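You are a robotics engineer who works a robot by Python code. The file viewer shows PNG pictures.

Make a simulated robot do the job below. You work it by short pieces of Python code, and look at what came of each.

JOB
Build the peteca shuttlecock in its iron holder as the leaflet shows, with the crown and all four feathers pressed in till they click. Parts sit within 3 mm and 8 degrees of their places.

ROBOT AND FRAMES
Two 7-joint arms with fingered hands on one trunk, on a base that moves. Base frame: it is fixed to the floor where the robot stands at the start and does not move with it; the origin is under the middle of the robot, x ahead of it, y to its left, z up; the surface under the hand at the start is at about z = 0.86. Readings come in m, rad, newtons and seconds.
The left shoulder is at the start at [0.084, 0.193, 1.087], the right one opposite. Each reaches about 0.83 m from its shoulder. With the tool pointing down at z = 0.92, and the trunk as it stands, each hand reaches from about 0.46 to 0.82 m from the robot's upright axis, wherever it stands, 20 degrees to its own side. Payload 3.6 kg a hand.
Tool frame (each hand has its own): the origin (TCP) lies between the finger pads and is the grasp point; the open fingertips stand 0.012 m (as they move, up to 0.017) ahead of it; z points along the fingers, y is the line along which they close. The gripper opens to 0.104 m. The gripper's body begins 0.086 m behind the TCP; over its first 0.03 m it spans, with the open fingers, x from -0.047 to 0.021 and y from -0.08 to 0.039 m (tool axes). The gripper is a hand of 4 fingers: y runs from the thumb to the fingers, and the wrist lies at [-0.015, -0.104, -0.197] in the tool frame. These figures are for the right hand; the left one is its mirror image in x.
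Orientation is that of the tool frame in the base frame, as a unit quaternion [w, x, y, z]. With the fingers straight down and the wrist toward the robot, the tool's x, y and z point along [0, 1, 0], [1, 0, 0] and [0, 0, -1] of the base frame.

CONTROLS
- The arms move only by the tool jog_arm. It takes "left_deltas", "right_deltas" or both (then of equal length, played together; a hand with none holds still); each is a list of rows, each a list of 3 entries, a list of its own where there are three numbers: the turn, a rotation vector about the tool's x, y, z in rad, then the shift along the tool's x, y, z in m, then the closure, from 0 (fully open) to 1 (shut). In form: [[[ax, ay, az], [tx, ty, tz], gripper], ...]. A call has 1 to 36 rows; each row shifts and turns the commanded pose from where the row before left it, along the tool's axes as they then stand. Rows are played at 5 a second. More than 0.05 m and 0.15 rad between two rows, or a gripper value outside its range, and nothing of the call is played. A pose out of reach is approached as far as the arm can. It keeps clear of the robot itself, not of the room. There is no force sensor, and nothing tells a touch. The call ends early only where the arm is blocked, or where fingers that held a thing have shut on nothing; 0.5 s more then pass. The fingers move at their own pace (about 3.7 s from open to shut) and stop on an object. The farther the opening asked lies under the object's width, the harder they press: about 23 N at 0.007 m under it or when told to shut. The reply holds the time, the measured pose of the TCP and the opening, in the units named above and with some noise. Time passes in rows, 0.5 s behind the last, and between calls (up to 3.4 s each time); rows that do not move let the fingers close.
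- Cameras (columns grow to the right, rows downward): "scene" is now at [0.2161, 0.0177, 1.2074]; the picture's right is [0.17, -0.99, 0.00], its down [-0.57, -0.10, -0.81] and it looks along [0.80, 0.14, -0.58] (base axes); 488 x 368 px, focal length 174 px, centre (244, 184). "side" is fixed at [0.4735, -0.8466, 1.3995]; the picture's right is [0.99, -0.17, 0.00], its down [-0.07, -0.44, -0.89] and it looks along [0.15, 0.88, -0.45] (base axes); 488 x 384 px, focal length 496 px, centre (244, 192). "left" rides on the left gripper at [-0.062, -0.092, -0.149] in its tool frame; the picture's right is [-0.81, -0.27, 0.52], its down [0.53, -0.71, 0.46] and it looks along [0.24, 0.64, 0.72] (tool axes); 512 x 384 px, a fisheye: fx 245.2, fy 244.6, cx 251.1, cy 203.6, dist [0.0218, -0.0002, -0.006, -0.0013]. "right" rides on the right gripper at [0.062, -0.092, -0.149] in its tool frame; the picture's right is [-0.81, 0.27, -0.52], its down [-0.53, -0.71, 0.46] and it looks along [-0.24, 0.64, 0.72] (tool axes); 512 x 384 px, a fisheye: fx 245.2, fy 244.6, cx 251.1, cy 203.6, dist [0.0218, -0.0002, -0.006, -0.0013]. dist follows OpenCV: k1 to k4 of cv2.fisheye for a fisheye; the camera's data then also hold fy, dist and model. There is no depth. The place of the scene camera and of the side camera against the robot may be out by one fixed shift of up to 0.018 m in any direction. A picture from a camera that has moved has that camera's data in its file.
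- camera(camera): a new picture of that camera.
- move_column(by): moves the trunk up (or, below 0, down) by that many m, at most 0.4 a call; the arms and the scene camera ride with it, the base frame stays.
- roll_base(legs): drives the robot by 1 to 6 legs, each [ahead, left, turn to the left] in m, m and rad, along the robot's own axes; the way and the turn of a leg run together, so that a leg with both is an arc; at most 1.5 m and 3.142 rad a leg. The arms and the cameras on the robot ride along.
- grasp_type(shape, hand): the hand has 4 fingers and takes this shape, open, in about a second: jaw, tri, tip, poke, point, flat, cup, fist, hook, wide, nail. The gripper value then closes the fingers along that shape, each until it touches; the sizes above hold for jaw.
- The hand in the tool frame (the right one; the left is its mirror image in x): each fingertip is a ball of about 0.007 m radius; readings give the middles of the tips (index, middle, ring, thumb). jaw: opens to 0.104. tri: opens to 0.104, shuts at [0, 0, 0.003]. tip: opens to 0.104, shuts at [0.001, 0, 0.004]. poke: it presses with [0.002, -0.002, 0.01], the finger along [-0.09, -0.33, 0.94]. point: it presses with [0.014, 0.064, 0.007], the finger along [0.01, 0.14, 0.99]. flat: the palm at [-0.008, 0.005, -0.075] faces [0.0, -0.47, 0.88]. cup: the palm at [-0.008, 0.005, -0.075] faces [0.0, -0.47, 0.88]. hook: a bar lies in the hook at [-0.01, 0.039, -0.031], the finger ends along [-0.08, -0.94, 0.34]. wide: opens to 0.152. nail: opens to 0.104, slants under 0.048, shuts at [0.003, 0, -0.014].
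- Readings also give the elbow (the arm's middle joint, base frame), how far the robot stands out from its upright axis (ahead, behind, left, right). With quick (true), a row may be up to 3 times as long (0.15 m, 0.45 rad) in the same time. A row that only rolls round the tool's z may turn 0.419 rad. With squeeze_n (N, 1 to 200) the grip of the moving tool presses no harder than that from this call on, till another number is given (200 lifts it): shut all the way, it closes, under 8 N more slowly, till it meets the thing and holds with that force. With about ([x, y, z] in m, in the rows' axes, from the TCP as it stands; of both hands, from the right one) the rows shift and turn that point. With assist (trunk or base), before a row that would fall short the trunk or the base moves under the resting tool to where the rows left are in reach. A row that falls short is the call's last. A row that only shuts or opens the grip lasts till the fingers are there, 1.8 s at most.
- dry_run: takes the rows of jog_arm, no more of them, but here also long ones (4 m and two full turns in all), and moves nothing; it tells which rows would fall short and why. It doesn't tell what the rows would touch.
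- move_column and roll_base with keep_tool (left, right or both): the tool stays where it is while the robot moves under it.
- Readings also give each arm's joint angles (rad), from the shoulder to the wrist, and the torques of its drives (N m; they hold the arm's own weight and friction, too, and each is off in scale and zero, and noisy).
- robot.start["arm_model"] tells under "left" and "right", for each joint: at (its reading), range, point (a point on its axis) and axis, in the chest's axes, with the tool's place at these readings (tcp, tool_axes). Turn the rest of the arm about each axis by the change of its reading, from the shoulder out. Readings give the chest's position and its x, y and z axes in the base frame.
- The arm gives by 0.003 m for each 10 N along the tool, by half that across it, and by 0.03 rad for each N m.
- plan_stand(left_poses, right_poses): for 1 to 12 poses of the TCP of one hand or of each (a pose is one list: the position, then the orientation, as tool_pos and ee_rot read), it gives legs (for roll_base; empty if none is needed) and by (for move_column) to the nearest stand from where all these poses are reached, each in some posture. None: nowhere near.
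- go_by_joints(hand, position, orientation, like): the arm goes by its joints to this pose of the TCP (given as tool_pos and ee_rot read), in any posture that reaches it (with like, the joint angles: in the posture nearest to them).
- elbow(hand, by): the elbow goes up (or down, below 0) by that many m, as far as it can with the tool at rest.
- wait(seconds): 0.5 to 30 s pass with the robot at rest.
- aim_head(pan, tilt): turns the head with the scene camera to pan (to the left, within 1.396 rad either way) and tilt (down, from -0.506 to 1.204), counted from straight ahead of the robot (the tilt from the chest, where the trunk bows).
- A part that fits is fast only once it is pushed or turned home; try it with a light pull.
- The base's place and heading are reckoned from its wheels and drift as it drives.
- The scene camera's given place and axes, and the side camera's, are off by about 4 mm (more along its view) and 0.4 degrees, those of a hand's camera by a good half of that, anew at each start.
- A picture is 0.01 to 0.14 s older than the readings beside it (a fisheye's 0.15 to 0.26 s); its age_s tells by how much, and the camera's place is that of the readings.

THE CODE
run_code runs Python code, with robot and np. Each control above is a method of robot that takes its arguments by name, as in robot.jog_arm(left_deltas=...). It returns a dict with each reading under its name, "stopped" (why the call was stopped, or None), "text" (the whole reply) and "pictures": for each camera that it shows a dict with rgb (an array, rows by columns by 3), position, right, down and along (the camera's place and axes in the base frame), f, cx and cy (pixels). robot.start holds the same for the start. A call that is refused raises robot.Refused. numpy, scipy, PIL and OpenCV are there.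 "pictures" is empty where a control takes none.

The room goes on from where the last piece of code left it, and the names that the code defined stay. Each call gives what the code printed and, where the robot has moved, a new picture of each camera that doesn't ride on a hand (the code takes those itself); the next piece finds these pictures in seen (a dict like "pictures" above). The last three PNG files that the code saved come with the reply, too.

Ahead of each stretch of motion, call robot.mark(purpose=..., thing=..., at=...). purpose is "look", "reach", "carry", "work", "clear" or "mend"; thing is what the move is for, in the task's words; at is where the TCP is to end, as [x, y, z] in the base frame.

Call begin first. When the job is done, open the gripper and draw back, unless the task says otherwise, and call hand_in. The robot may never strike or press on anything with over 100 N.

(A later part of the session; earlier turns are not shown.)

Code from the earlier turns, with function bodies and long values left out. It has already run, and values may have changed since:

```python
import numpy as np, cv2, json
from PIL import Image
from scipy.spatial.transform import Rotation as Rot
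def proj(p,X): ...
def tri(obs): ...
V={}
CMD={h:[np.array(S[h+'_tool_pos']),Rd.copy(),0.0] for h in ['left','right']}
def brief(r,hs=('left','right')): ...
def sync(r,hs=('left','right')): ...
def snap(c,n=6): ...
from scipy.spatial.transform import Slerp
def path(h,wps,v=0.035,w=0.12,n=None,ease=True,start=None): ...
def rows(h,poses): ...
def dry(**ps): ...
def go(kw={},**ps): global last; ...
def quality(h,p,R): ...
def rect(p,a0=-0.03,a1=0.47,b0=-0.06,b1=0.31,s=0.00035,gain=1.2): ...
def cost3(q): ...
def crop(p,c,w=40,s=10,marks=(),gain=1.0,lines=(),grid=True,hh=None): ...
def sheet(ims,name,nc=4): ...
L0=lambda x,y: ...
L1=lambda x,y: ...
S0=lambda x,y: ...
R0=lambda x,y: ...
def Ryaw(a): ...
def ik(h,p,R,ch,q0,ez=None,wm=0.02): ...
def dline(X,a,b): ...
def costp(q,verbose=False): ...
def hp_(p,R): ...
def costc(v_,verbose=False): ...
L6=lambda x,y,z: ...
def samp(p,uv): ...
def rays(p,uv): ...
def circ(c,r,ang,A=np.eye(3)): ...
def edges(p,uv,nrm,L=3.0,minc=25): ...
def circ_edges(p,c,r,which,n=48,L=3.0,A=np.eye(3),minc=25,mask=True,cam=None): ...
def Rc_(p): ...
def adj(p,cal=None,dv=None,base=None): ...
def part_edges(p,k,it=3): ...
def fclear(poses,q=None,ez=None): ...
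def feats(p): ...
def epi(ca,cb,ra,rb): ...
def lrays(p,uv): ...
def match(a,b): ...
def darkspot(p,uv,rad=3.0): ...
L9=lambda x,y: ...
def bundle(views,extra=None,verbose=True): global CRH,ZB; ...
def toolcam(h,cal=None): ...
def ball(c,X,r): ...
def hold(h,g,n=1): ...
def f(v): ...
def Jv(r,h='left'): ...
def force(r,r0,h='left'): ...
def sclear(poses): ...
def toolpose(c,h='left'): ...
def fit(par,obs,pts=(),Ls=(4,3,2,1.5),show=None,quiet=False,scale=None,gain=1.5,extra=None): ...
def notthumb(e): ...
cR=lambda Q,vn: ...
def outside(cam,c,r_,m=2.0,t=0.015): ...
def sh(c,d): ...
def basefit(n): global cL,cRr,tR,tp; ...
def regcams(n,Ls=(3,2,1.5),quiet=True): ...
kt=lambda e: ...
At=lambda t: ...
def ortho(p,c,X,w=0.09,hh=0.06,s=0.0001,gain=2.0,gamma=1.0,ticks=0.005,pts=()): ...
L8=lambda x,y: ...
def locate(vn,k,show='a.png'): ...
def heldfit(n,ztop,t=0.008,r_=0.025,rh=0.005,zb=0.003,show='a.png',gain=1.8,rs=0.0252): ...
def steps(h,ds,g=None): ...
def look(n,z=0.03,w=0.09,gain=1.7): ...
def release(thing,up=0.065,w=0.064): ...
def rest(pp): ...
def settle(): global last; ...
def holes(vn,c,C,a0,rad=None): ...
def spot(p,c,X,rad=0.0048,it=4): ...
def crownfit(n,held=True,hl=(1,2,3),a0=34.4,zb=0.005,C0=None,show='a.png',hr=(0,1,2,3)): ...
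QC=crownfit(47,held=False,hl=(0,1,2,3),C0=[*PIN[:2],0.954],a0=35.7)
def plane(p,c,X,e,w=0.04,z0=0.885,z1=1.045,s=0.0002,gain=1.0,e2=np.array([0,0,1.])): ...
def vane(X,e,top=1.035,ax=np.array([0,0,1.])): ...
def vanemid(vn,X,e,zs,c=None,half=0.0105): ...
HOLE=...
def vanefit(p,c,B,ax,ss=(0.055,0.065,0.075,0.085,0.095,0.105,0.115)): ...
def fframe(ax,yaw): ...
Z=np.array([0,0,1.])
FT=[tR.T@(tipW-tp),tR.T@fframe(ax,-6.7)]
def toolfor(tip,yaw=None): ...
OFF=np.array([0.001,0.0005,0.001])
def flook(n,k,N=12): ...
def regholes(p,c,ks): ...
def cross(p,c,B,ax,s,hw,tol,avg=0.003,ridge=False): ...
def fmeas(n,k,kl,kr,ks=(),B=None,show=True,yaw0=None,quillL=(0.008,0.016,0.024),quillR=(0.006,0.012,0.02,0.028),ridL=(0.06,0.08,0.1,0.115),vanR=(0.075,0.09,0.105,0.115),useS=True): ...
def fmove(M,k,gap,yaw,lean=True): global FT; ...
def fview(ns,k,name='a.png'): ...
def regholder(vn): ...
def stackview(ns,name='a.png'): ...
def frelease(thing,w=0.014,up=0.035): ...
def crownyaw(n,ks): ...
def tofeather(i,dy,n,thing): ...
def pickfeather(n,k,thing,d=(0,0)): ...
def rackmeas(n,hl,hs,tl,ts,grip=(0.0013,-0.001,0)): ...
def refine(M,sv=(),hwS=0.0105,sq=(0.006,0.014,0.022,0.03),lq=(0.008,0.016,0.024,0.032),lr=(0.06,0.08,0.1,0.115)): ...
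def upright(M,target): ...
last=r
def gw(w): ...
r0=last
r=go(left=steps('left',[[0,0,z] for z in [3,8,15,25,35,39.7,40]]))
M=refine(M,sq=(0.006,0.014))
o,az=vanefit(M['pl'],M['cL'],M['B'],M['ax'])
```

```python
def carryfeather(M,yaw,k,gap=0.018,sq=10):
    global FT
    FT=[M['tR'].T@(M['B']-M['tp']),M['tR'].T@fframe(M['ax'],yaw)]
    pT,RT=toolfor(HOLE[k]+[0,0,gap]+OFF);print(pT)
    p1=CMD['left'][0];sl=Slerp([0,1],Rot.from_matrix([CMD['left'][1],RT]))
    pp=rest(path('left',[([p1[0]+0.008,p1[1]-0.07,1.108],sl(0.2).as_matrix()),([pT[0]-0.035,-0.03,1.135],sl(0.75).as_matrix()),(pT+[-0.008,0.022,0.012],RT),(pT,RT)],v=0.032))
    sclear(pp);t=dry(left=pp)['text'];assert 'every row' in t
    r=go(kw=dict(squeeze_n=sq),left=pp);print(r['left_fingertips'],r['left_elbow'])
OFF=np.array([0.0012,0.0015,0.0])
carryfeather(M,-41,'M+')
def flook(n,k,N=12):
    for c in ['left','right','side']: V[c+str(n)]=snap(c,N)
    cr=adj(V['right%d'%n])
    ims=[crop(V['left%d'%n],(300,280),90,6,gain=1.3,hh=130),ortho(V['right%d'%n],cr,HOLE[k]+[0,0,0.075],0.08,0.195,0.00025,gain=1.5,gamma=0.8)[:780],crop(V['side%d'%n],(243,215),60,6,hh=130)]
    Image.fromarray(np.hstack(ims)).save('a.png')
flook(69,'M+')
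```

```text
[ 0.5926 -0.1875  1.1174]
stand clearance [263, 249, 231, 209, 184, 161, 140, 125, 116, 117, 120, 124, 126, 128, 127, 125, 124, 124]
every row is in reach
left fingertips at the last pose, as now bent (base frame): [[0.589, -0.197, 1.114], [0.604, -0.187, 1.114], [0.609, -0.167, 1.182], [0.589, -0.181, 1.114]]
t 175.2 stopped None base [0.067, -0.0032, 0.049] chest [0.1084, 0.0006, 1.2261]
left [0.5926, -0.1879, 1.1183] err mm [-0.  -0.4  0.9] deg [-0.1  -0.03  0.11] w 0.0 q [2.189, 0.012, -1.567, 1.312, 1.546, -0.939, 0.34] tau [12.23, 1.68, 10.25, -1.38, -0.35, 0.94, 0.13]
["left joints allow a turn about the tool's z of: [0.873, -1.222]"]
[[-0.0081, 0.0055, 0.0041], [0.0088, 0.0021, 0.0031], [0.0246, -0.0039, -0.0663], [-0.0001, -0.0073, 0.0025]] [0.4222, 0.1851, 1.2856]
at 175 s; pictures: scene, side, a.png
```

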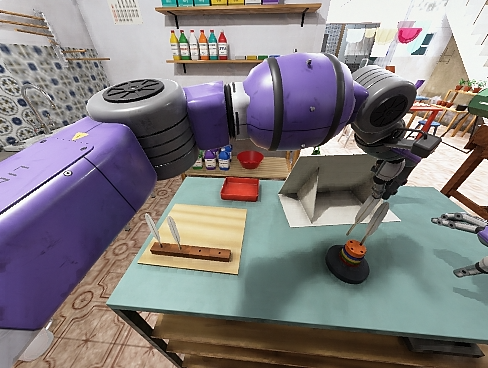

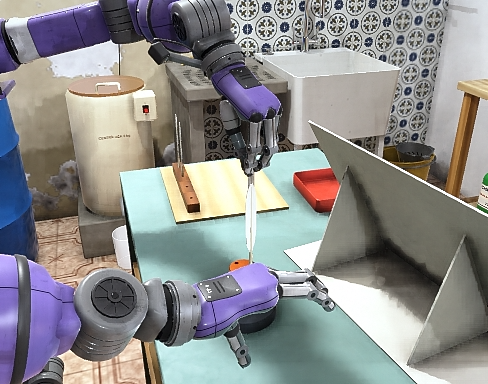

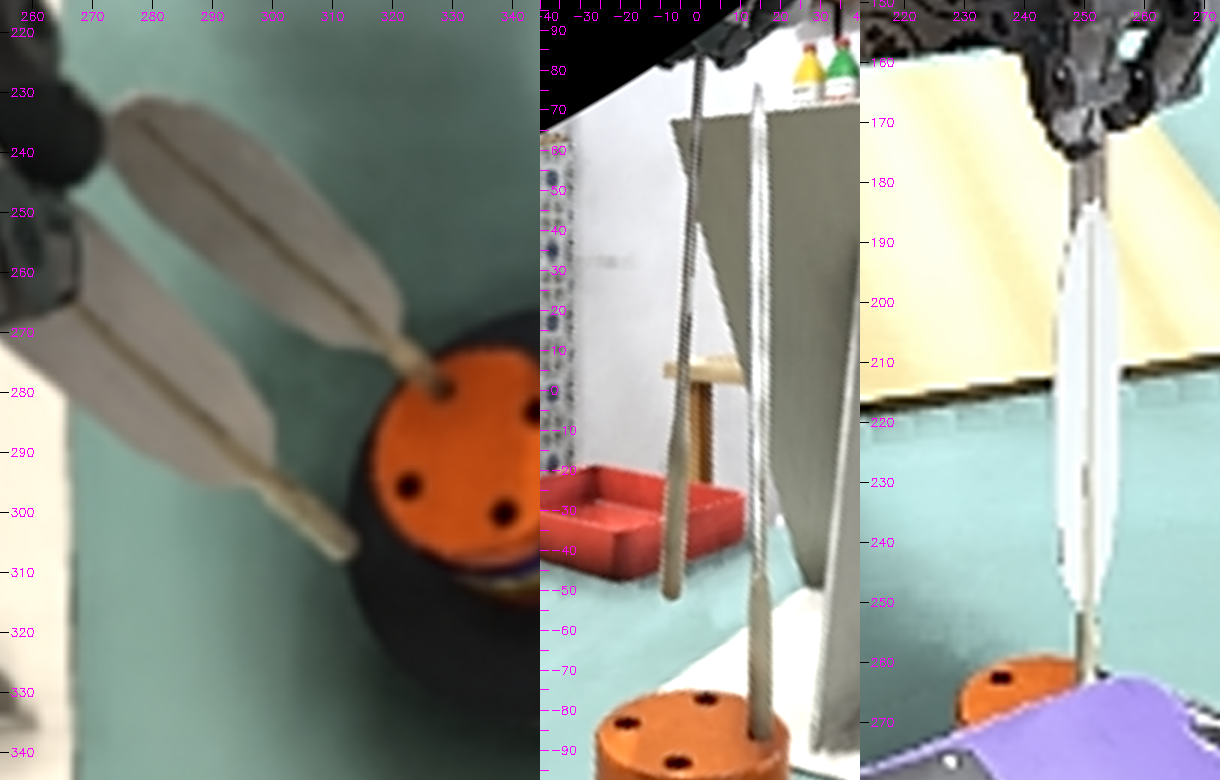

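```python
def tipguess(n,k,uvL,lat,zz,kl,kr):
    cL,_,_=regholes(V['left%d'%n],sh(adj(V['left%d'%n]),-OFF),kl);c0=adj(V['right%d'%n]);cr,_,_=regholes(V['right%d'%n],sh(c0,QC['dr']),kr)
    X=HOLE[k]+[0,0,0.075];d=X-c0['position'];d[2]=0;d/=np.linalg.norm(d);e=np.array([d[1],-d[0],0])
    B,e_=tri([(cL,*uvL),(cr,*proj(c0,X+e*lat/1000+Z*zz/1000))]);print(B,e_);return B
K3=['M+','S-','M-']
B1=tipguess(69,'M+',(312.6,306),-7.3,-51.8,K3,K3)
M=fmeas(69,'M+',K3,K3,B=B1,yaw0=-48,useS=False)
print(*vanefit(V['left69'],M['cL'],M['B'],M['ax']));print(*vanefit(V['right69'],M['cr'],M['B'],M['ax'],ss=(0.1,)))
print('first feather',*vanefit(V['left69'],M['cL'],HOLE['S+']-Z*0.011,Z))
print(M['tR'].T@(M['B']-M['tp']),M['tR'].T@(M['B']+M['ax']*0.147-M['tp']))
```

```text
[ 0.5951 -0.1677  0.9745] [0.0004, 0.0004]
dl [-1.7609  0.3183  0.7862] 0.24 dr [-0.9295  0.1756  2.0457] 0.12
Lq:0.0 Lq:0.0 Lq:-0.0 Lr:-0.1 Lr:0.4 Lr:-0.1 Lr:0.0 Rq:-0.0 Rq:-0.1 Rq:0.6 Rq:-0.0 Rv:0.3 Rv:0.5 Rv:-0.0 Rv:-0.7
L az -17.3 w [20.9  21.05 20.9  21.05 20.7 ] yaw -23.3
S az 79.6 w [15.3  15.1  15.15 12.15 10.25] yaw -51.3
R az 48.5 w [2.85 3.1  4.25 0.95 4.  ] yaw -37.9
tip - hole mm [ 3.6865 17.4279 20.1339] lean deg [-1.4656 -5.7418] want yaw -54.8
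[[ 55.    -4.4    6.4    1.    10.8   -0.  ]
 [ 65.    -8.4    8.7    0.15  17.1   -0.  ]
 [ 75.    -9.3    9.6    0.15  18.9    0.5 ]
 [ 85.   -10.4   10.5    0.05  20.9    0.1 ]
 [ 95.   -10.5   10.5   -0.    21.     0.1 ]
 [105.   -11.    10.4   -0.3   21.4   -0.2 ]
 [115.   -10.4   10.2   -0.1   20.6   -0.  ]] -31.239713618074255
[[100.   -5.3  15.3   5.   20.6  -0.2]] 47.298726755388536
first feather [[ 55.    -5.     7.2    1.1   12.2   -0.5 ]
 [ 65.    -7.9    8.6    0.35  16.5   -0.2 ]
 [ 75.    -8.9    9.5    0.3   18.4   -0.1 ]
 [ 85.    -9.7    9.8    0.05  19.5   -0.2 ]
 [ 95.   -10.1    9.9   -0.1   20.    -0.7 ]
 [105.   -10.2   10.2   -0.    20.4   -0.7 ]
 [115.   -10.3   10.5    0.1   20.8   -0.7 ]] -35.72426886952823
[ 0.0142 -0.0243  0.1414] [ 0.003  -0.0032 -0.0037]
at 175 s; pictures: b.png
```

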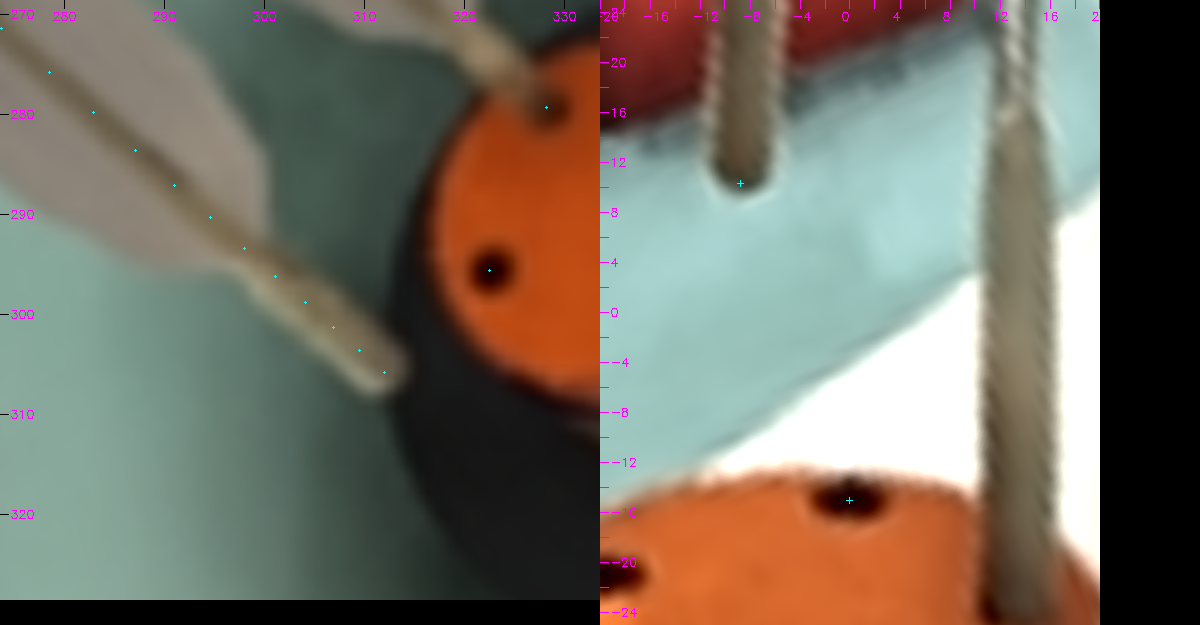

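```python
p2,R2_=fmove(M,'M+',0.016,-43);print((p2-CMD['left'][0])*1000)
pp=rest(path('left',[(p2,R2_)],n=4));assert 'every row' in dry(left=pp)['text']
r=go(left=pp);print(r['left_fingertips'])
flook(70,'M+')
M=fmeas(70,'M+',['S-','M-'],K3,useS=False)
print(M['tR'].T@(M['B']-M['tp']),M['tR'].T@(M['B']+M['ax']*0.147-M['tp']))
```

```text
[-0.9988 -2.7736 -2.8559]
every row is in reach
left fingertips at the last pose, as now bent (base frame): [[0.587, -0.199, 1.112], [0.602, -0.19, 1.112], [0.615, -0.167, 1.177], [0.59, -0.184, 1.112]]
t 176.5 stopped None base [0.0669, -0.0032, 0.049] chest [0.1084, 0.0006, 1.2261]
left [0.5934, -0.1908, 1.1149] err mm [ 1.8 -0.5  0.3] deg [0.13 0.16 0.21] w 0.0 q [2.065, 0.031, -1.445, 1.225, 1.712, -0.935, -0.037] tau [11.73, 0.45, 10.56, -0.49, 0.2, 0.91, 0.07]
["left joints allow a turn about the tool's z of: [0.698, -1.571]"]
[[-0.0087, 0.0028, 0.0042], [0.0088, 0.0021, 0.0031], [0.0246, -0.0039, -0.0663], [0.0007, -0.0091, 0.002]]
dl [-1.7685 -0.7384  0.1445] 0.06 dr [-0.9451 -0.2129  2.1799] 0.1
Lq:-0.0 Lq:-0.0 Lq:1.3 Lr:1.6 Lr:0.9 Lr:0.1 Lr:-0.4 Rq:-0.1 Rq:-0.0 Rq:-0.5 Rq:-0.1 Rv:0.0 Rv:0.0 Rv:-0.9 Rv:0.0
L az -43.5 w [20.65 20.95 20.9  20.85 20.8 ] yaw -50.4
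S az 79.7 w [15.05 15.05 14.9  14.95 12.15] yaw -50.6
R az 46.6 w [4.65 2.65 2.7  5.15 6.85] yaw -35.6
tip - hole mm [-0.6983  0.131  16.6268] lean deg [ 0.3222 -0.7052] want yaw -54.8
[ 0.0134 -0.0262  0.1411] [ 0.0018 -0.0033 -0.0036]
at 177 s; pictures: scene, side, a.png, b.png
```

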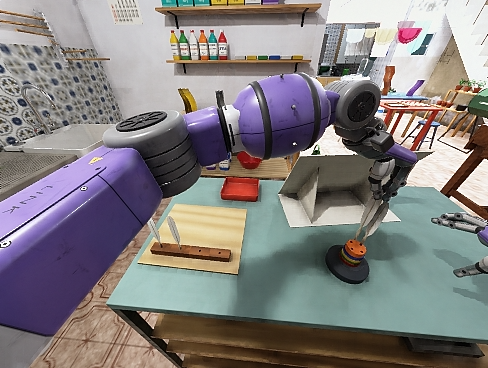

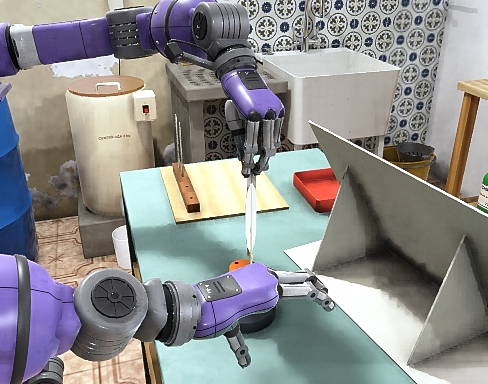

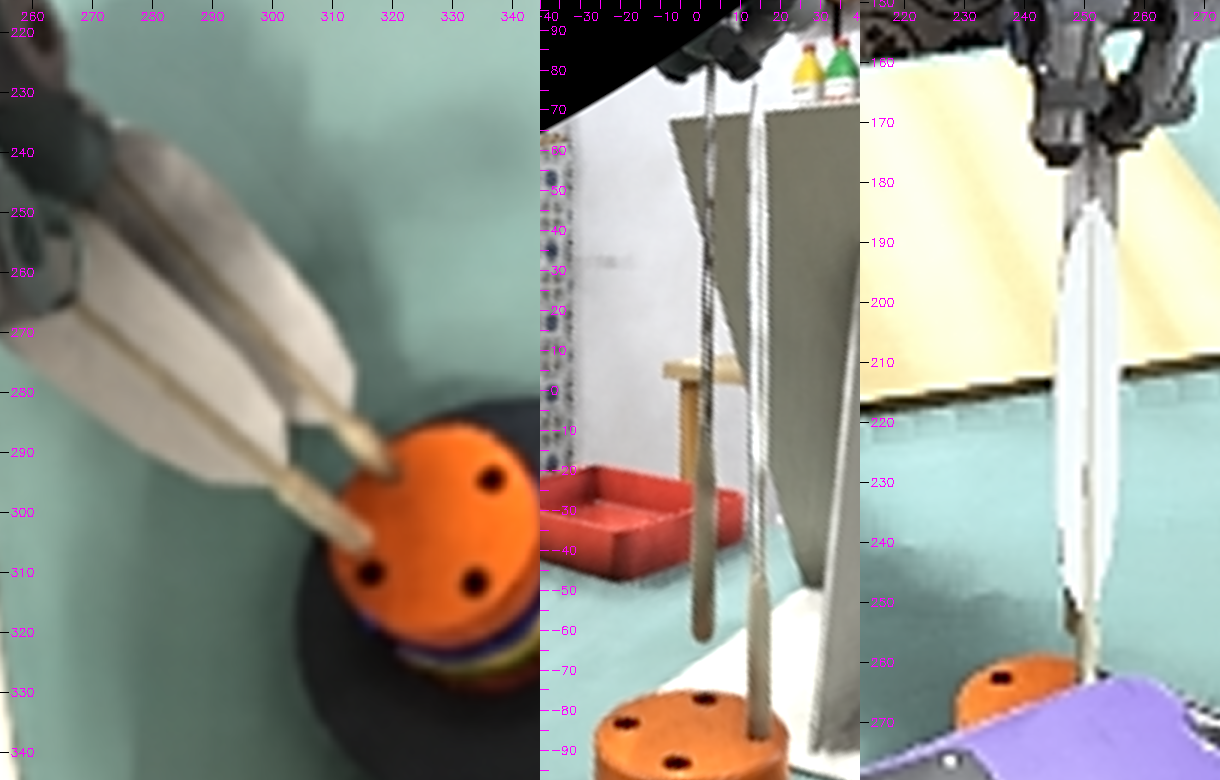

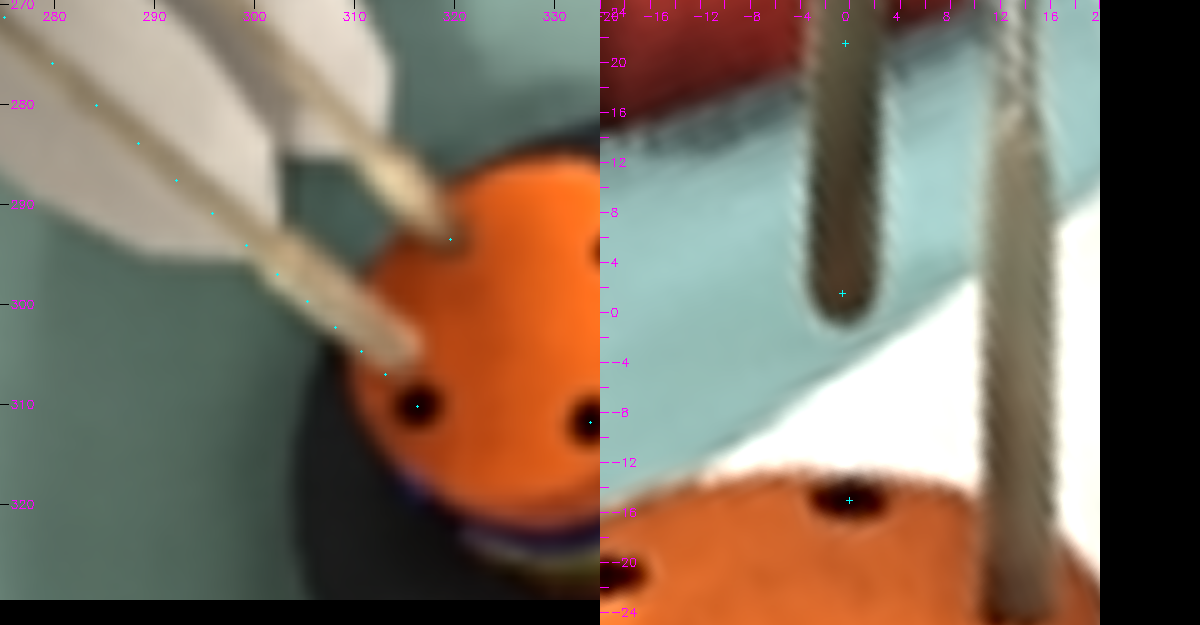

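```python
def fshow(M,n,k):
    B,ax=M['B'],M['ax'];pts=[B+ax*s for s in np.arange(0,0.13,0.01)]+[HOLE[k]]
    sheet([ortho(V['left%d'%n],M['cL'],HOLE[k]+[0,0,0.025],0.03,0.075,0.0001,gain=1.3,pts=pts,ticks=0.002),ortho(V['right%d'%n],M['cr'],HOLE[k]+[0,0,0.025],0.03,0.075,0.0001,gain=1.4,pts=pts,ticks=0.002),
      ortho(V['left%d'%n],M['cL'],HOLE[k]+[0,0,0.075],0.066,0.165,0.00022,gain=1.3,pts=pts),ortho(V['right%d'%n],M['cr'],HOLE[k]+[0,0,0.115],0.045,0.1125,0.00015,gain=1.2,pts=pts)],'b.png')
B1=tipguess(70,'M+',(314.8,305.2),0.6,-62.3,K3,K3)
M=fmeas(70,'M+',K3,K3,B=B1,yaw0=-50,useS=False,show=False);fshow(M,70,'M+')
print(M['tR'].T@(M['B']-M['tp']),M['tR'].T@(M['B']+M['ax']*0.147-M['tp']))
print([np.round(cross(V['side70'],M['cs'],M['B'],M['ax'],s,0.007,0.003,avg=0.001)[2:],4) for s in (0.124,0.128,0.131)])
```

```text
[ 0.5892 -0.1871  0.9705] [0.0, 0.0]
dl [-1.7326 -0.8139 -0.1624] 0.08 dr [-0.9451 -0.2129  2.1799] 0.1
Lq:0.0 Lq:0.0 Lq:-0.2 Lr:0.3 Lr:0.2 Lr:0.0 Lr:-0.1 Rq:0.1 Rq:0.1 Rq:-0.4 Rq:0.1 Rv:0.2 Rv:-0.2 Rv:-1.1 Rv:0.3
L az -45.0 w [20.5  20.9  20.85 20.8  20.75] yaw -52.9
S az 79.9 w [15.05 15.05 14.95 14.95 11.9 ] yaw -50.4
R az 46.6 w [4.7  1.15 1.85 3.9  1.9 ] yaw -43.1
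tip - hole mm [-2.8191 -2.1255 16.181 ] lean deg [1.463  0.5723] want yaw -54.8
[ 0.0106 -0.0251  0.1417] [ 0.0029 -0.004  -0.0036]
[array([ 0.0134, -0.0003]), array([ 0.0133, -0.0004]), array([ 0.0133, -0.0006])]
at 177 s; pictures: b.png
```

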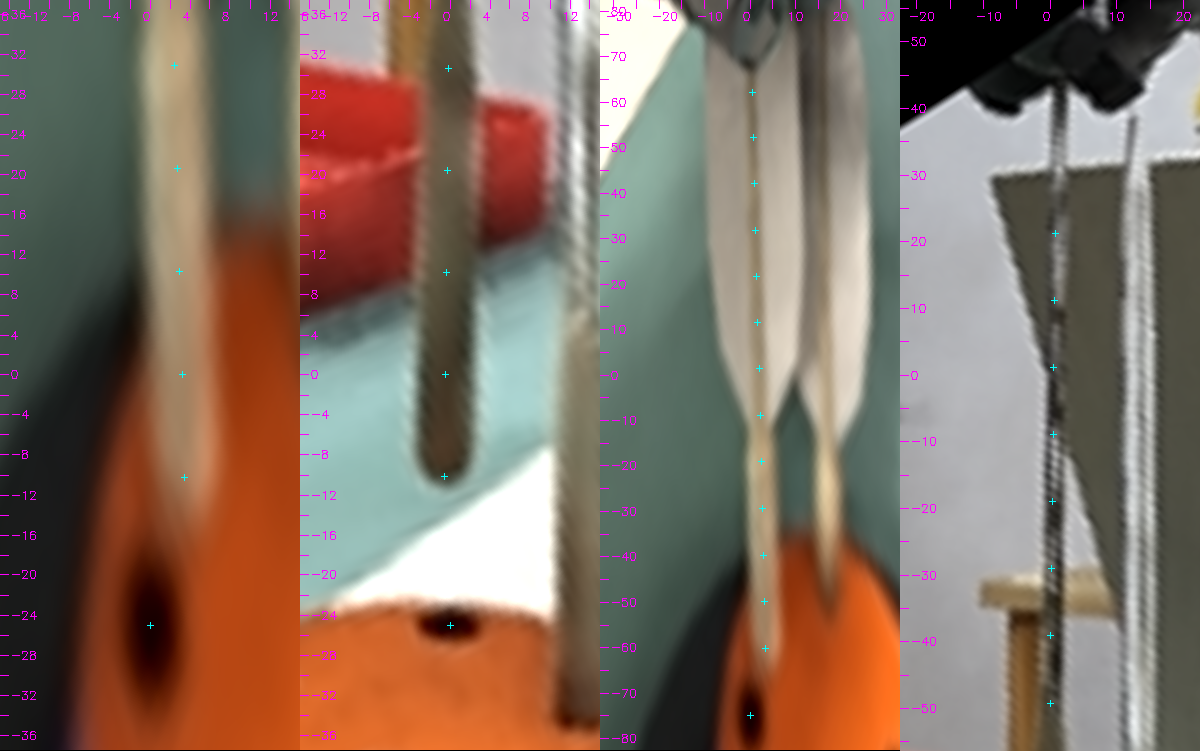

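```python
p2,R2_=fmove(M,'M+',0.004,-45.8);print((p2-CMD['left'][0])*1000)
pm=p2.copy();pm[2]=CMD['left'][0][2]-0.002
pp=path('left',[(pm,R2_)],n=2);pp+=[[pm+(p2-pm)*s,R2_,1.0] for s in (0.45,0.9,0.99,1)];assert 'every row' in dry(left=pp)['text']
r=go(left=pp);print(r['left_fingertips'])
flook(71,'M+')
M=fmeas(71,'M+',['S-','M-'],K3,useS=False,show=False);fshow(M,71,'M+')
print(M['tR'].T@(M['B']-M['tp']),M['tR'].T@(M['B']+M['ax']*0.147-M['tp']))
```

```text
[ -1.6778   0.9309 -12.2095]
every row is in reach
left fingertips at the last pose, as now bent (base frame): [[0.582, -0.195, 1.1], [0.6, -0.191, 1.1], [0.615, -0.17, 1.166], [0.59, -0.182, 1.1]]
t 177.8 stopped None base [0.067, -0.0032, 0.049] chest [0.1089, 0.0004, 1.2261]
left [0.5899, -0.1902, 1.1041] err mm [-0.  -0.8  1.7] deg [-0.02  0.06 -0.02] w 0.0 q [2.023, 0.01, -1.41, 1.159, 1.801, -0.979, -0.293] tau [11.84, 0.76, 9.98, 0.57, 0.16, 0.98, 0.15]
["left joints allow a turn about the tool's z of: [0.524, -1.745]"]
[[-0.0087, 0.0028, 0.0042], [0.0088, 0.0021, 0.0031], [0.0246, -0.0039, -0.0663], [0.0007, -0.0091, 0.002]]
dl [-2.4834 -0.5908 -0.1958] 0.03 dr [-1.0505 -0.1328  2.0837] 0.12
Lq:0.2 Lq:-0.0 Lq:0.1 Lr:0.5 Lr:0.3 Lr:-0.0 Lr:-0.3 Rq:-0.0 Rq:0.1 Rq:-0.1 Rq:0.1 Rv:-0.1 Rv:-0.6 Rv:0.1 Rv:0.2
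L az -50.4 w [21.   21.2  21.15 21.1  20.85] yaw -56.4
S az 79.7 w [16.75 16.45 15.05 15.   17.8 ] yaw -56.7
R az 46.5 w [4.75 4.6  6.25 6.25 6.25] yaw -31.1
tip - hole mm [-0.6824 -0.4801  4.1692] lean deg [-0.2317 -0.3211] want yaw -54.8
[ 0.0108 -0.0253  0.1416] [ 0.003  -0.0034 -0.0035]
at 178 s; pictures: scene, side, a.png, b.png
```

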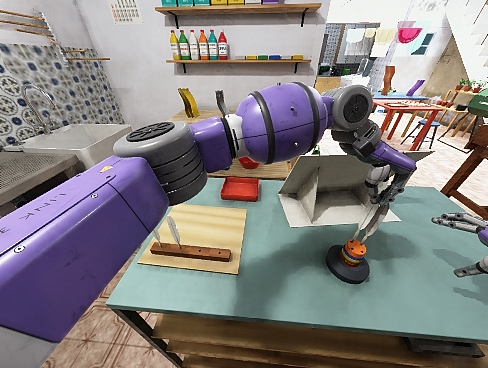

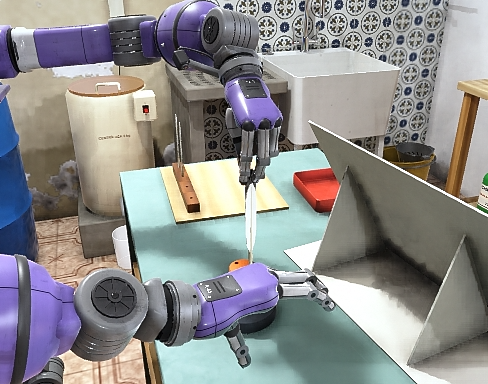

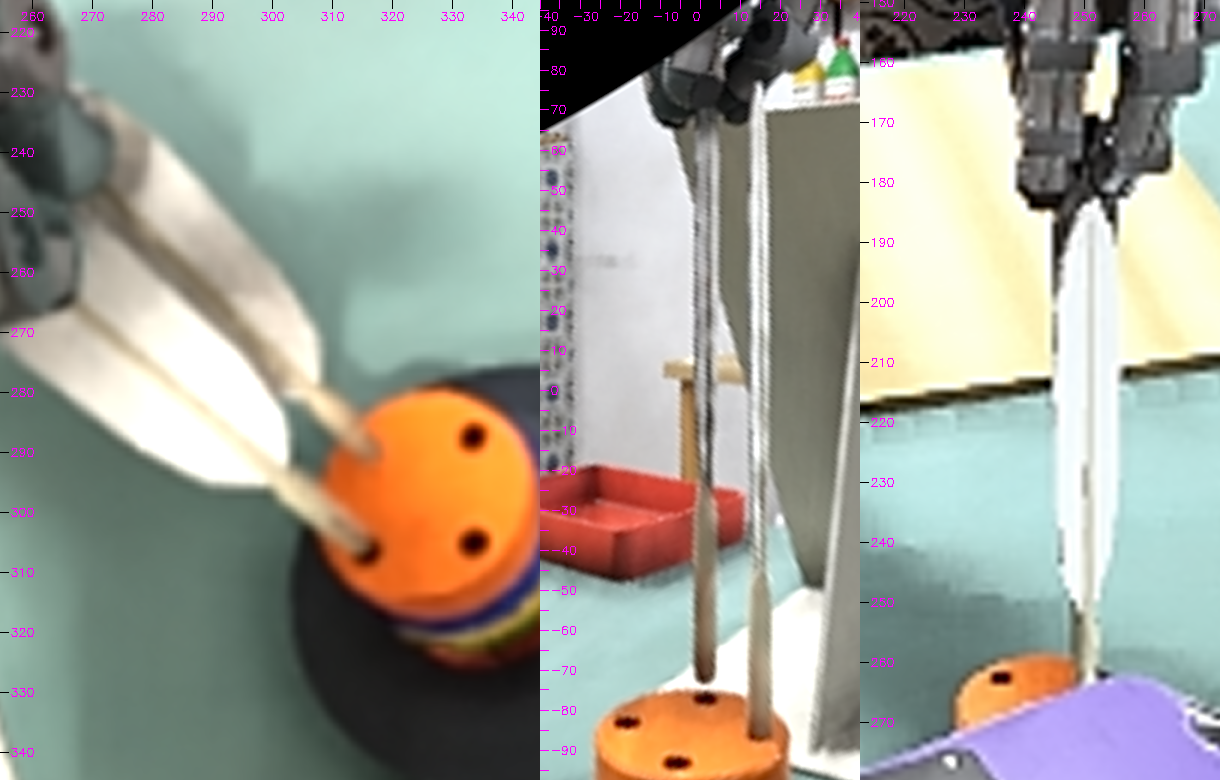

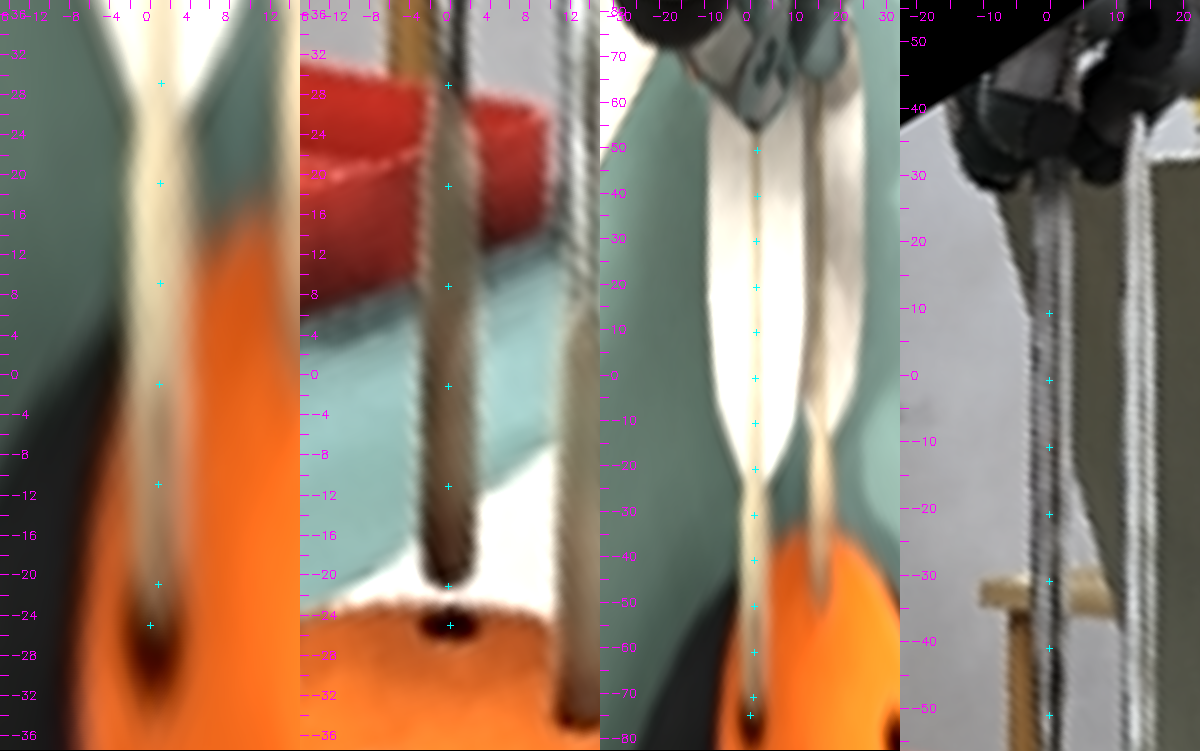

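```python
import inspect
r0=last
robot.mark(purpose='work',thing='second feather',at=[float(x) for x in CMD['left'][0]+[0.0006,0.0004,-0.016]])
r=go(left=steps('left',[[0.5,0.35,-1.5],[0.6,0.4,-4],[0.6,0.4,-7],[0.6,0.4,-10],[0.6,0.4,-11.8],[0.6,0.4,-12]]))
print(force(r,r0),r['left_fingertips'])
fview([71,72],'M+')
```

```text
t 179.1 stopped None base [0.067, -0.0032, 0.049] chest [0.1089, 0.0004, 1.2261]
left [0.5904, -0.1885, 1.0911] err mm [-0.1  0.5  0.7] deg [-0.   -0.04  0.11] w 0.0 q [2.0, 0.016, -1.419, 1.168, 1.787, -0.965, -0.297] tau [12.3, 0.59, 9.99, 0.44, 0.27, 0.87, 0.07]
["left joints allow a turn about the tool's z of: [0.524, -1.745]"]
[ 0.5083 -0.7041 -0.5589] [[-0.0087, 0.0028, 0.0042], [0.0084, 0.0032, 0.0039], [0.0246, -0.0039, -0.0663], [0.0005, -0.0066, 0.0029]]
at 179 s; pictures: scene, side, a.png
```

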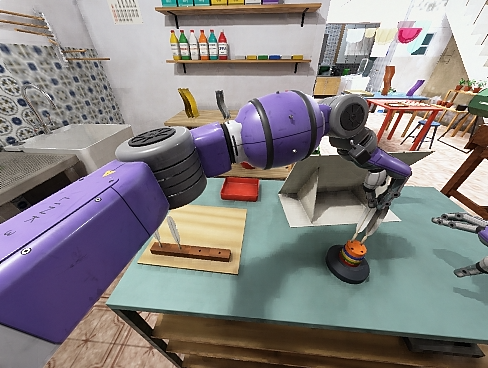

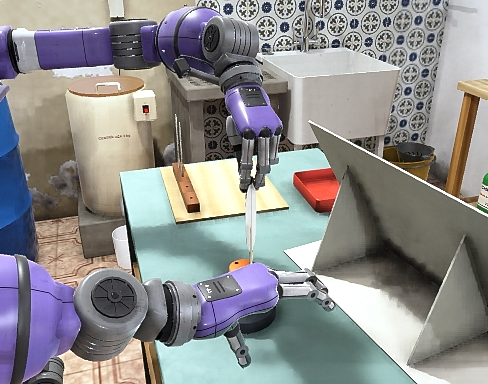

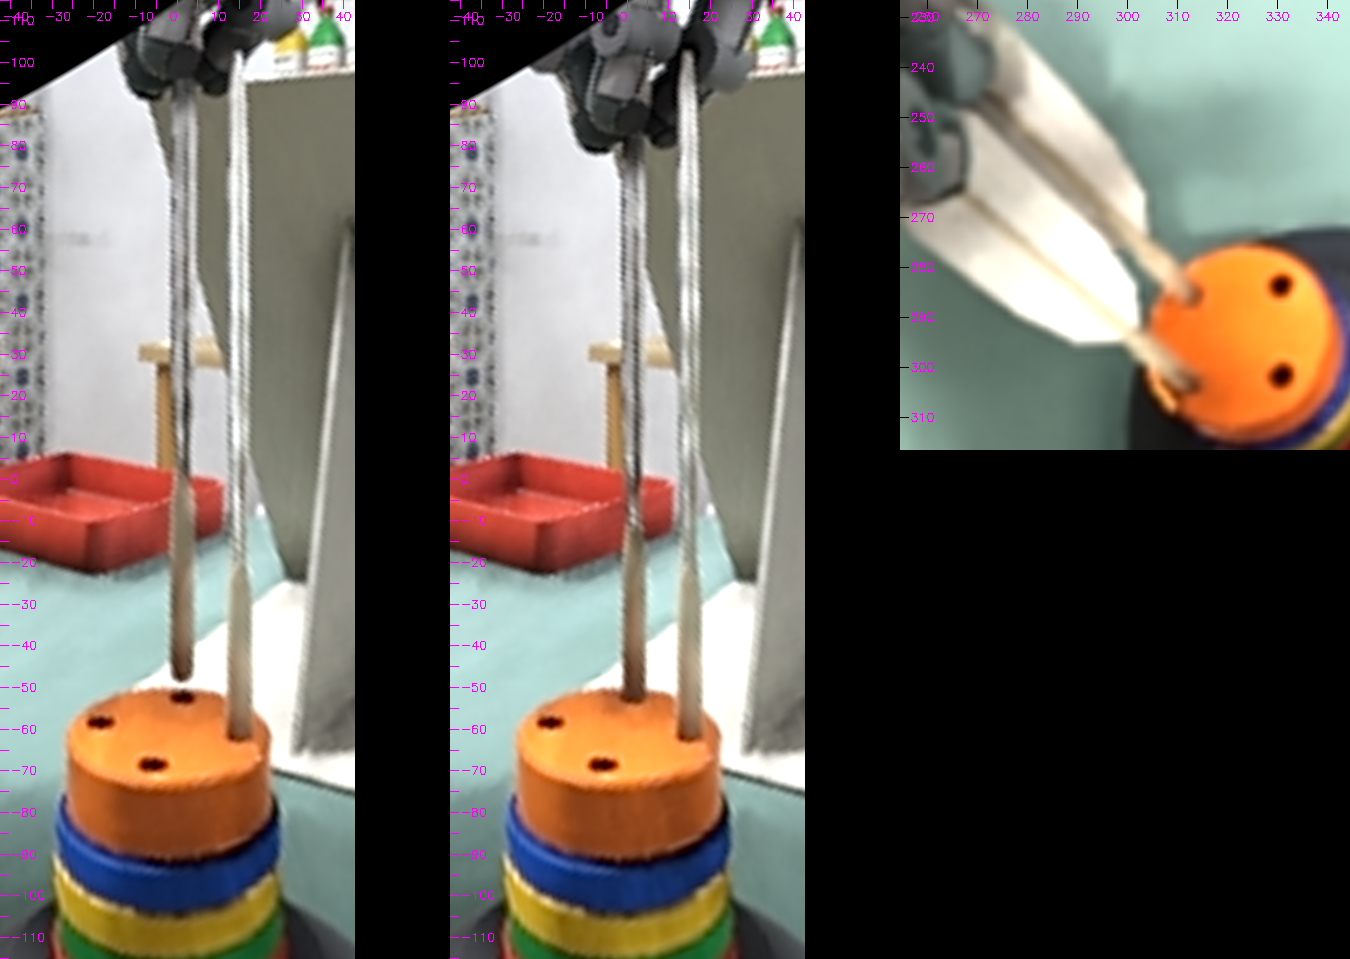

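```python
r0=last
r=go(left=steps('left',[[0,0,z] for z in [-2,-4,-6,-8,-9.8,-10.8,-11]]))
print(force(r,r0),r['left_fingertips'])
fview([72,73],'M+')
```

```text
t 180.6 stopped None base [0.067, -0.0032, 0.049] chest [0.1074, 0.0014, 1.2261]
left [0.5913, -0.1888, 1.085] err mm [0.8 0.2 5.6] deg [-0.33 -0.2   0.01] w 0.0 q [1.986, 0.019, -1.419, 1.173, 1.777, -0.953, -0.298] tau [8.73, 0.38, 4.54, 0.87, -0.23, -0.42, 0.02]
["left joints allow a turn about the tool's z of: [0.524, -1.745]"]
[ 0.6165  0.0151 10.4083] [[-0.008, 0.0013, 0.0035], [0.0098, 0.0038, 0.0031], [0.0246, -0.0039, -0.0663], [0.0, -0.0055, 0.0018]]
at 181 s; pictures: scene, side, a.png
```

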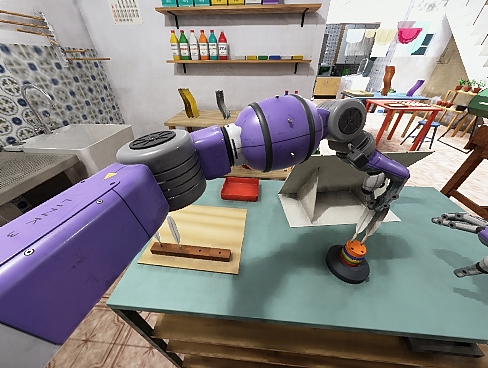

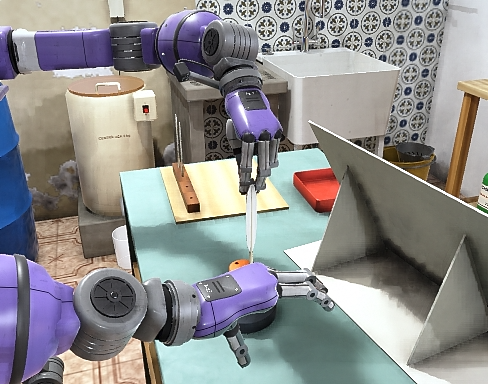

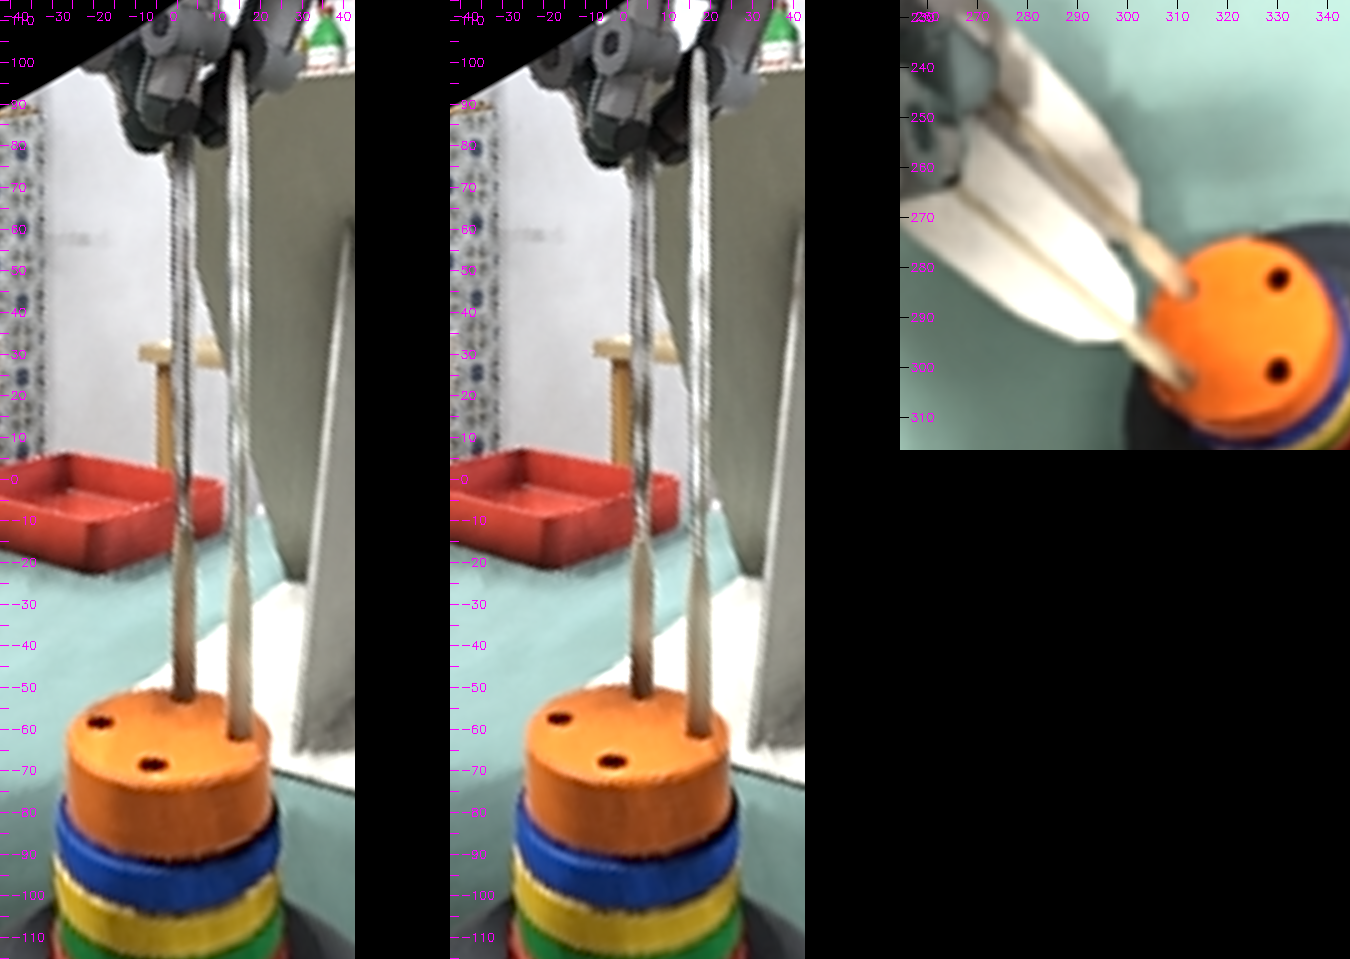

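```python
M71=M
for n,dz in [(71,0.0042),(72,-0.007),(73,-0.011)]:
    pl,pr_=V['left%d'%n],V['right%d'%n]
    cL,dl,_=regholes(pl,sh(adj(pl),-OFF),['M-','S-']);cr,dr,_=regholes(pr_,sh(adj(pr_),QC['dr']),['M-','S-'])
    B=HOLE['M+']+[0,0,dz]
    print(n,'R widths M+',[round(cross(pr_,cr,B,Z,s,0.0025,0.0025)[2]*1000,1) for s in (0.06,0.07,0.08,0.09,0.1,0.11)],'S+',[round(cross(pr_,cr,HOLE['S+']-[0,0,0.011],Z,s,0.0022,0.002)[2]*1000,1) for s in (0.06,0.07,0.08,0.09,0.1,0.11)])
    print(vanefit(pl,cL,B,Z,ss=(0.07,0.08,0.09,0.1))[0].round(1).tolist())
    crownyaw(n,['M-','S-'])
ims=[]
for n in (72,73):
    pr_=V['right%d'%n];cr,dr,_=regholes(pr_,sh(adj(pr_),QC['dr']),['M-','S-'])
    ims+=[ortho(pr_,cr,HOLE[k]+[0,0,0.06],0.024,0.15,0.00015,gain=1.5,gamma=0.8) for k in ('M+','S+')]
pl=V['left73'];cL,dl,_=regholes(pl,sh(adj(pl),-OFF),['M-','S-'])
ims+=[ortho(pl,cL,HOLE[k]+[0,0,0.06],0.036,0.15,0.00015,gain=1.2) for k in ('M+','S+')]
sheet(ims,'a.png',6)
```

```text
71 R widths M+ [np.float64(1.8), np.float64(1.8), np.float64(4.7), np.float64(4.6), np.float64(6.3), np.float64(6.2)] S+ [np.float64(1.7), np.float64(1.4), np.float64(3.6), np.float64(3.9), np.float64(4.1), np.float64(4.0)]
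[[70.0, -7.8, 10.5, 1.3, 18.3, 1.7], [80.0, -8.6, 11.6, 1.5, 20.2, 1.6], [90.0, -9.3, 11.9, 1.3, 21.2, 1.5], [100.0, -9.3, 11.8, 1.2, 21.1, 1.5]]
turn 0.15108711838432248
turn -0.42970478127152195
72 R widths M+ [np.float64(2.0), np.float64(2.0), np.float64(1.9), np.float64(4.5), np.float64(4.4), np.float64(6.2)] S+ [np.float64(5.3), np.float64(3.8), np.float64(4.7), np.float64(2.3), np.float64(4.0), np.float64(4.0)]
[[70.0, -8.3, 10.1, 0.9, 18.4, 1.1], [80.0, -9.3, 11.2, 0.9, 20.5, 1.1], [90.0, -9.9, 11.3, 0.7, 21.2, 0.9], [100.0, -9.8, 11.3, 0.7, 21.1, 1.0]]
turn 0.48629332138406217
turn -0.26237261540053086
73 R widths M+ [np.float64(3.5), np.float64(1.9), np.float64(2.4), np.float64(4.1), np.float64(4.8), np.float64(4.4)] S+ [np.float64(6.0), np.float64(0.5), np.float64(2.4), np.float64(4.2), np.float64(4.0), np.float64(4.4)]
[[70.0, -8.5, 9.7, 0.6, 18.2, 0.8], [80.0, -9.7, 10.5, 0.4, 20.2, 0.7], [90.0, -10.2, 10.9, 0.3, 21.1, 0.5], [100.0, -10.1, 10.9, 0.4, 21.0, 0.6]]
turn -0.18554463043775454
turn -0.5892319581571369
at 181 s; pictures: a.png
```

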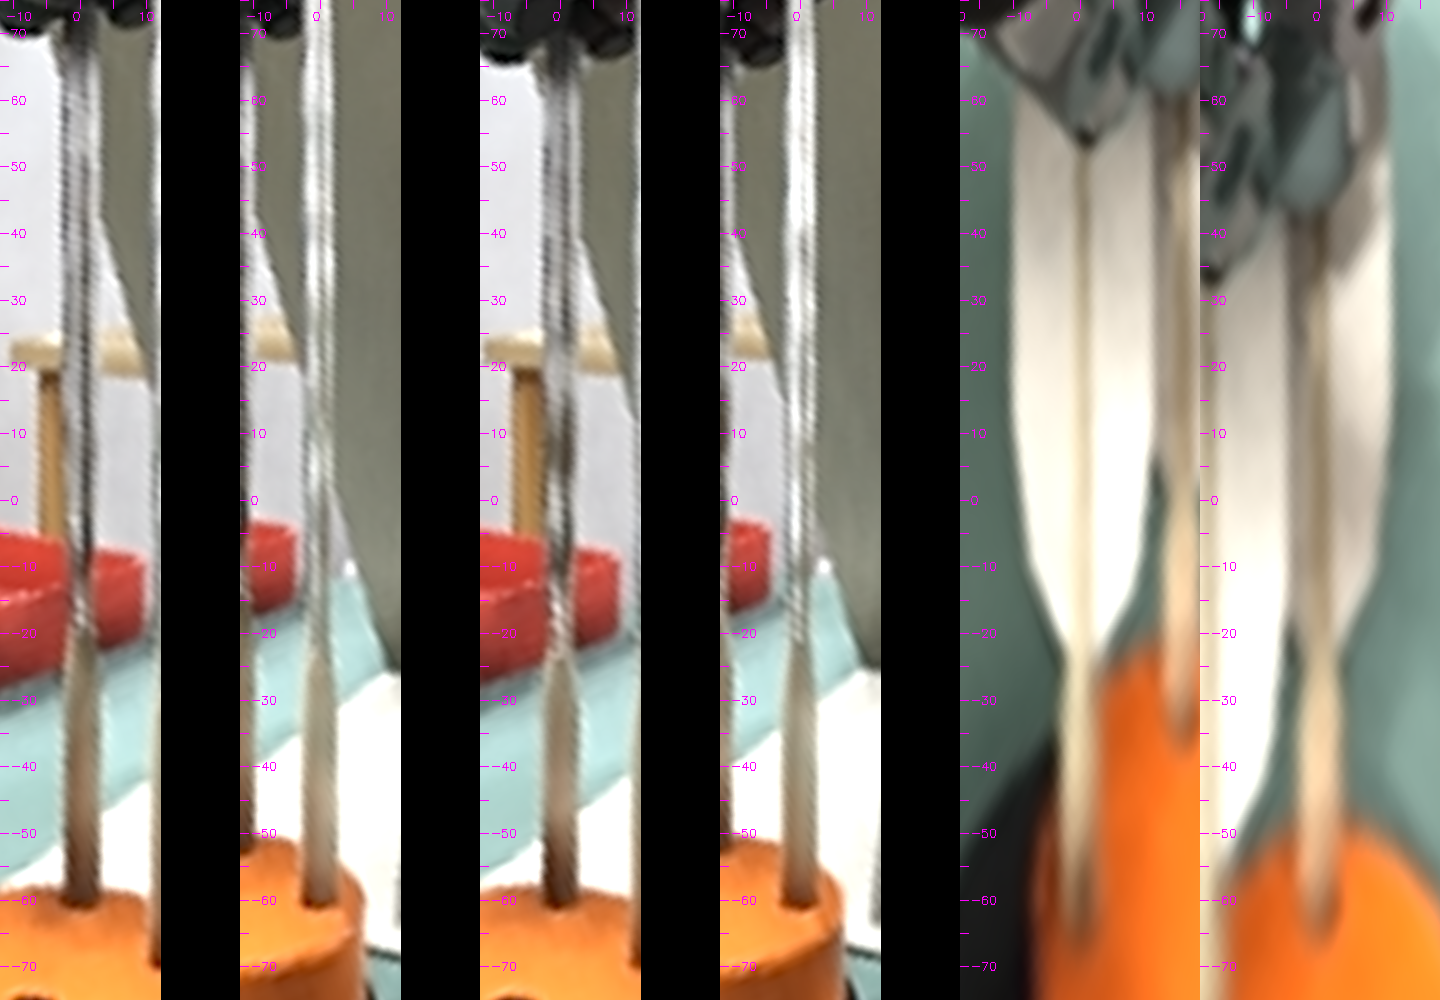

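```python
r=go(left=steps('left',[[0,0,z] for z in [-1.2,-2,-2,0,3,6,9,10.8,11.4,11.5]]))
print(force(r,r0),r['left_fingertips'])
for c in ['left','right','side']: V[c+'74']=snap(c,10)
stackview([72,73,74])
```

```text
t 183.1 stopped None base [0.067, -0.0032, 0.049] chest [0.1085, 0.0018, 1.2258]
left [0.5907, -0.1886, 1.0909] err mm [0.2 0.4 0. ] deg [-0.02  0.06 -0.02] w 0.0 q [1.997, 0.017, -1.41, 1.171, 1.777, -0.97, -0.291] tau [12.16, 0.9, 9.69, 0.41, 0.29, 0.87, 0.09]
["left joints allow a turn about the tool's z of: [0.524, -1.745]"]
[-0.0143  0.0029  0.2265] [[-0.008, 0.0023, 0.0041], [0.0093, 0.0032, 0.0039], [0.0246, -0.0039, -0.0663], [0.0003, -0.0066, 0.0033]]
at 183 s; pictures: scene, side, a.png
```

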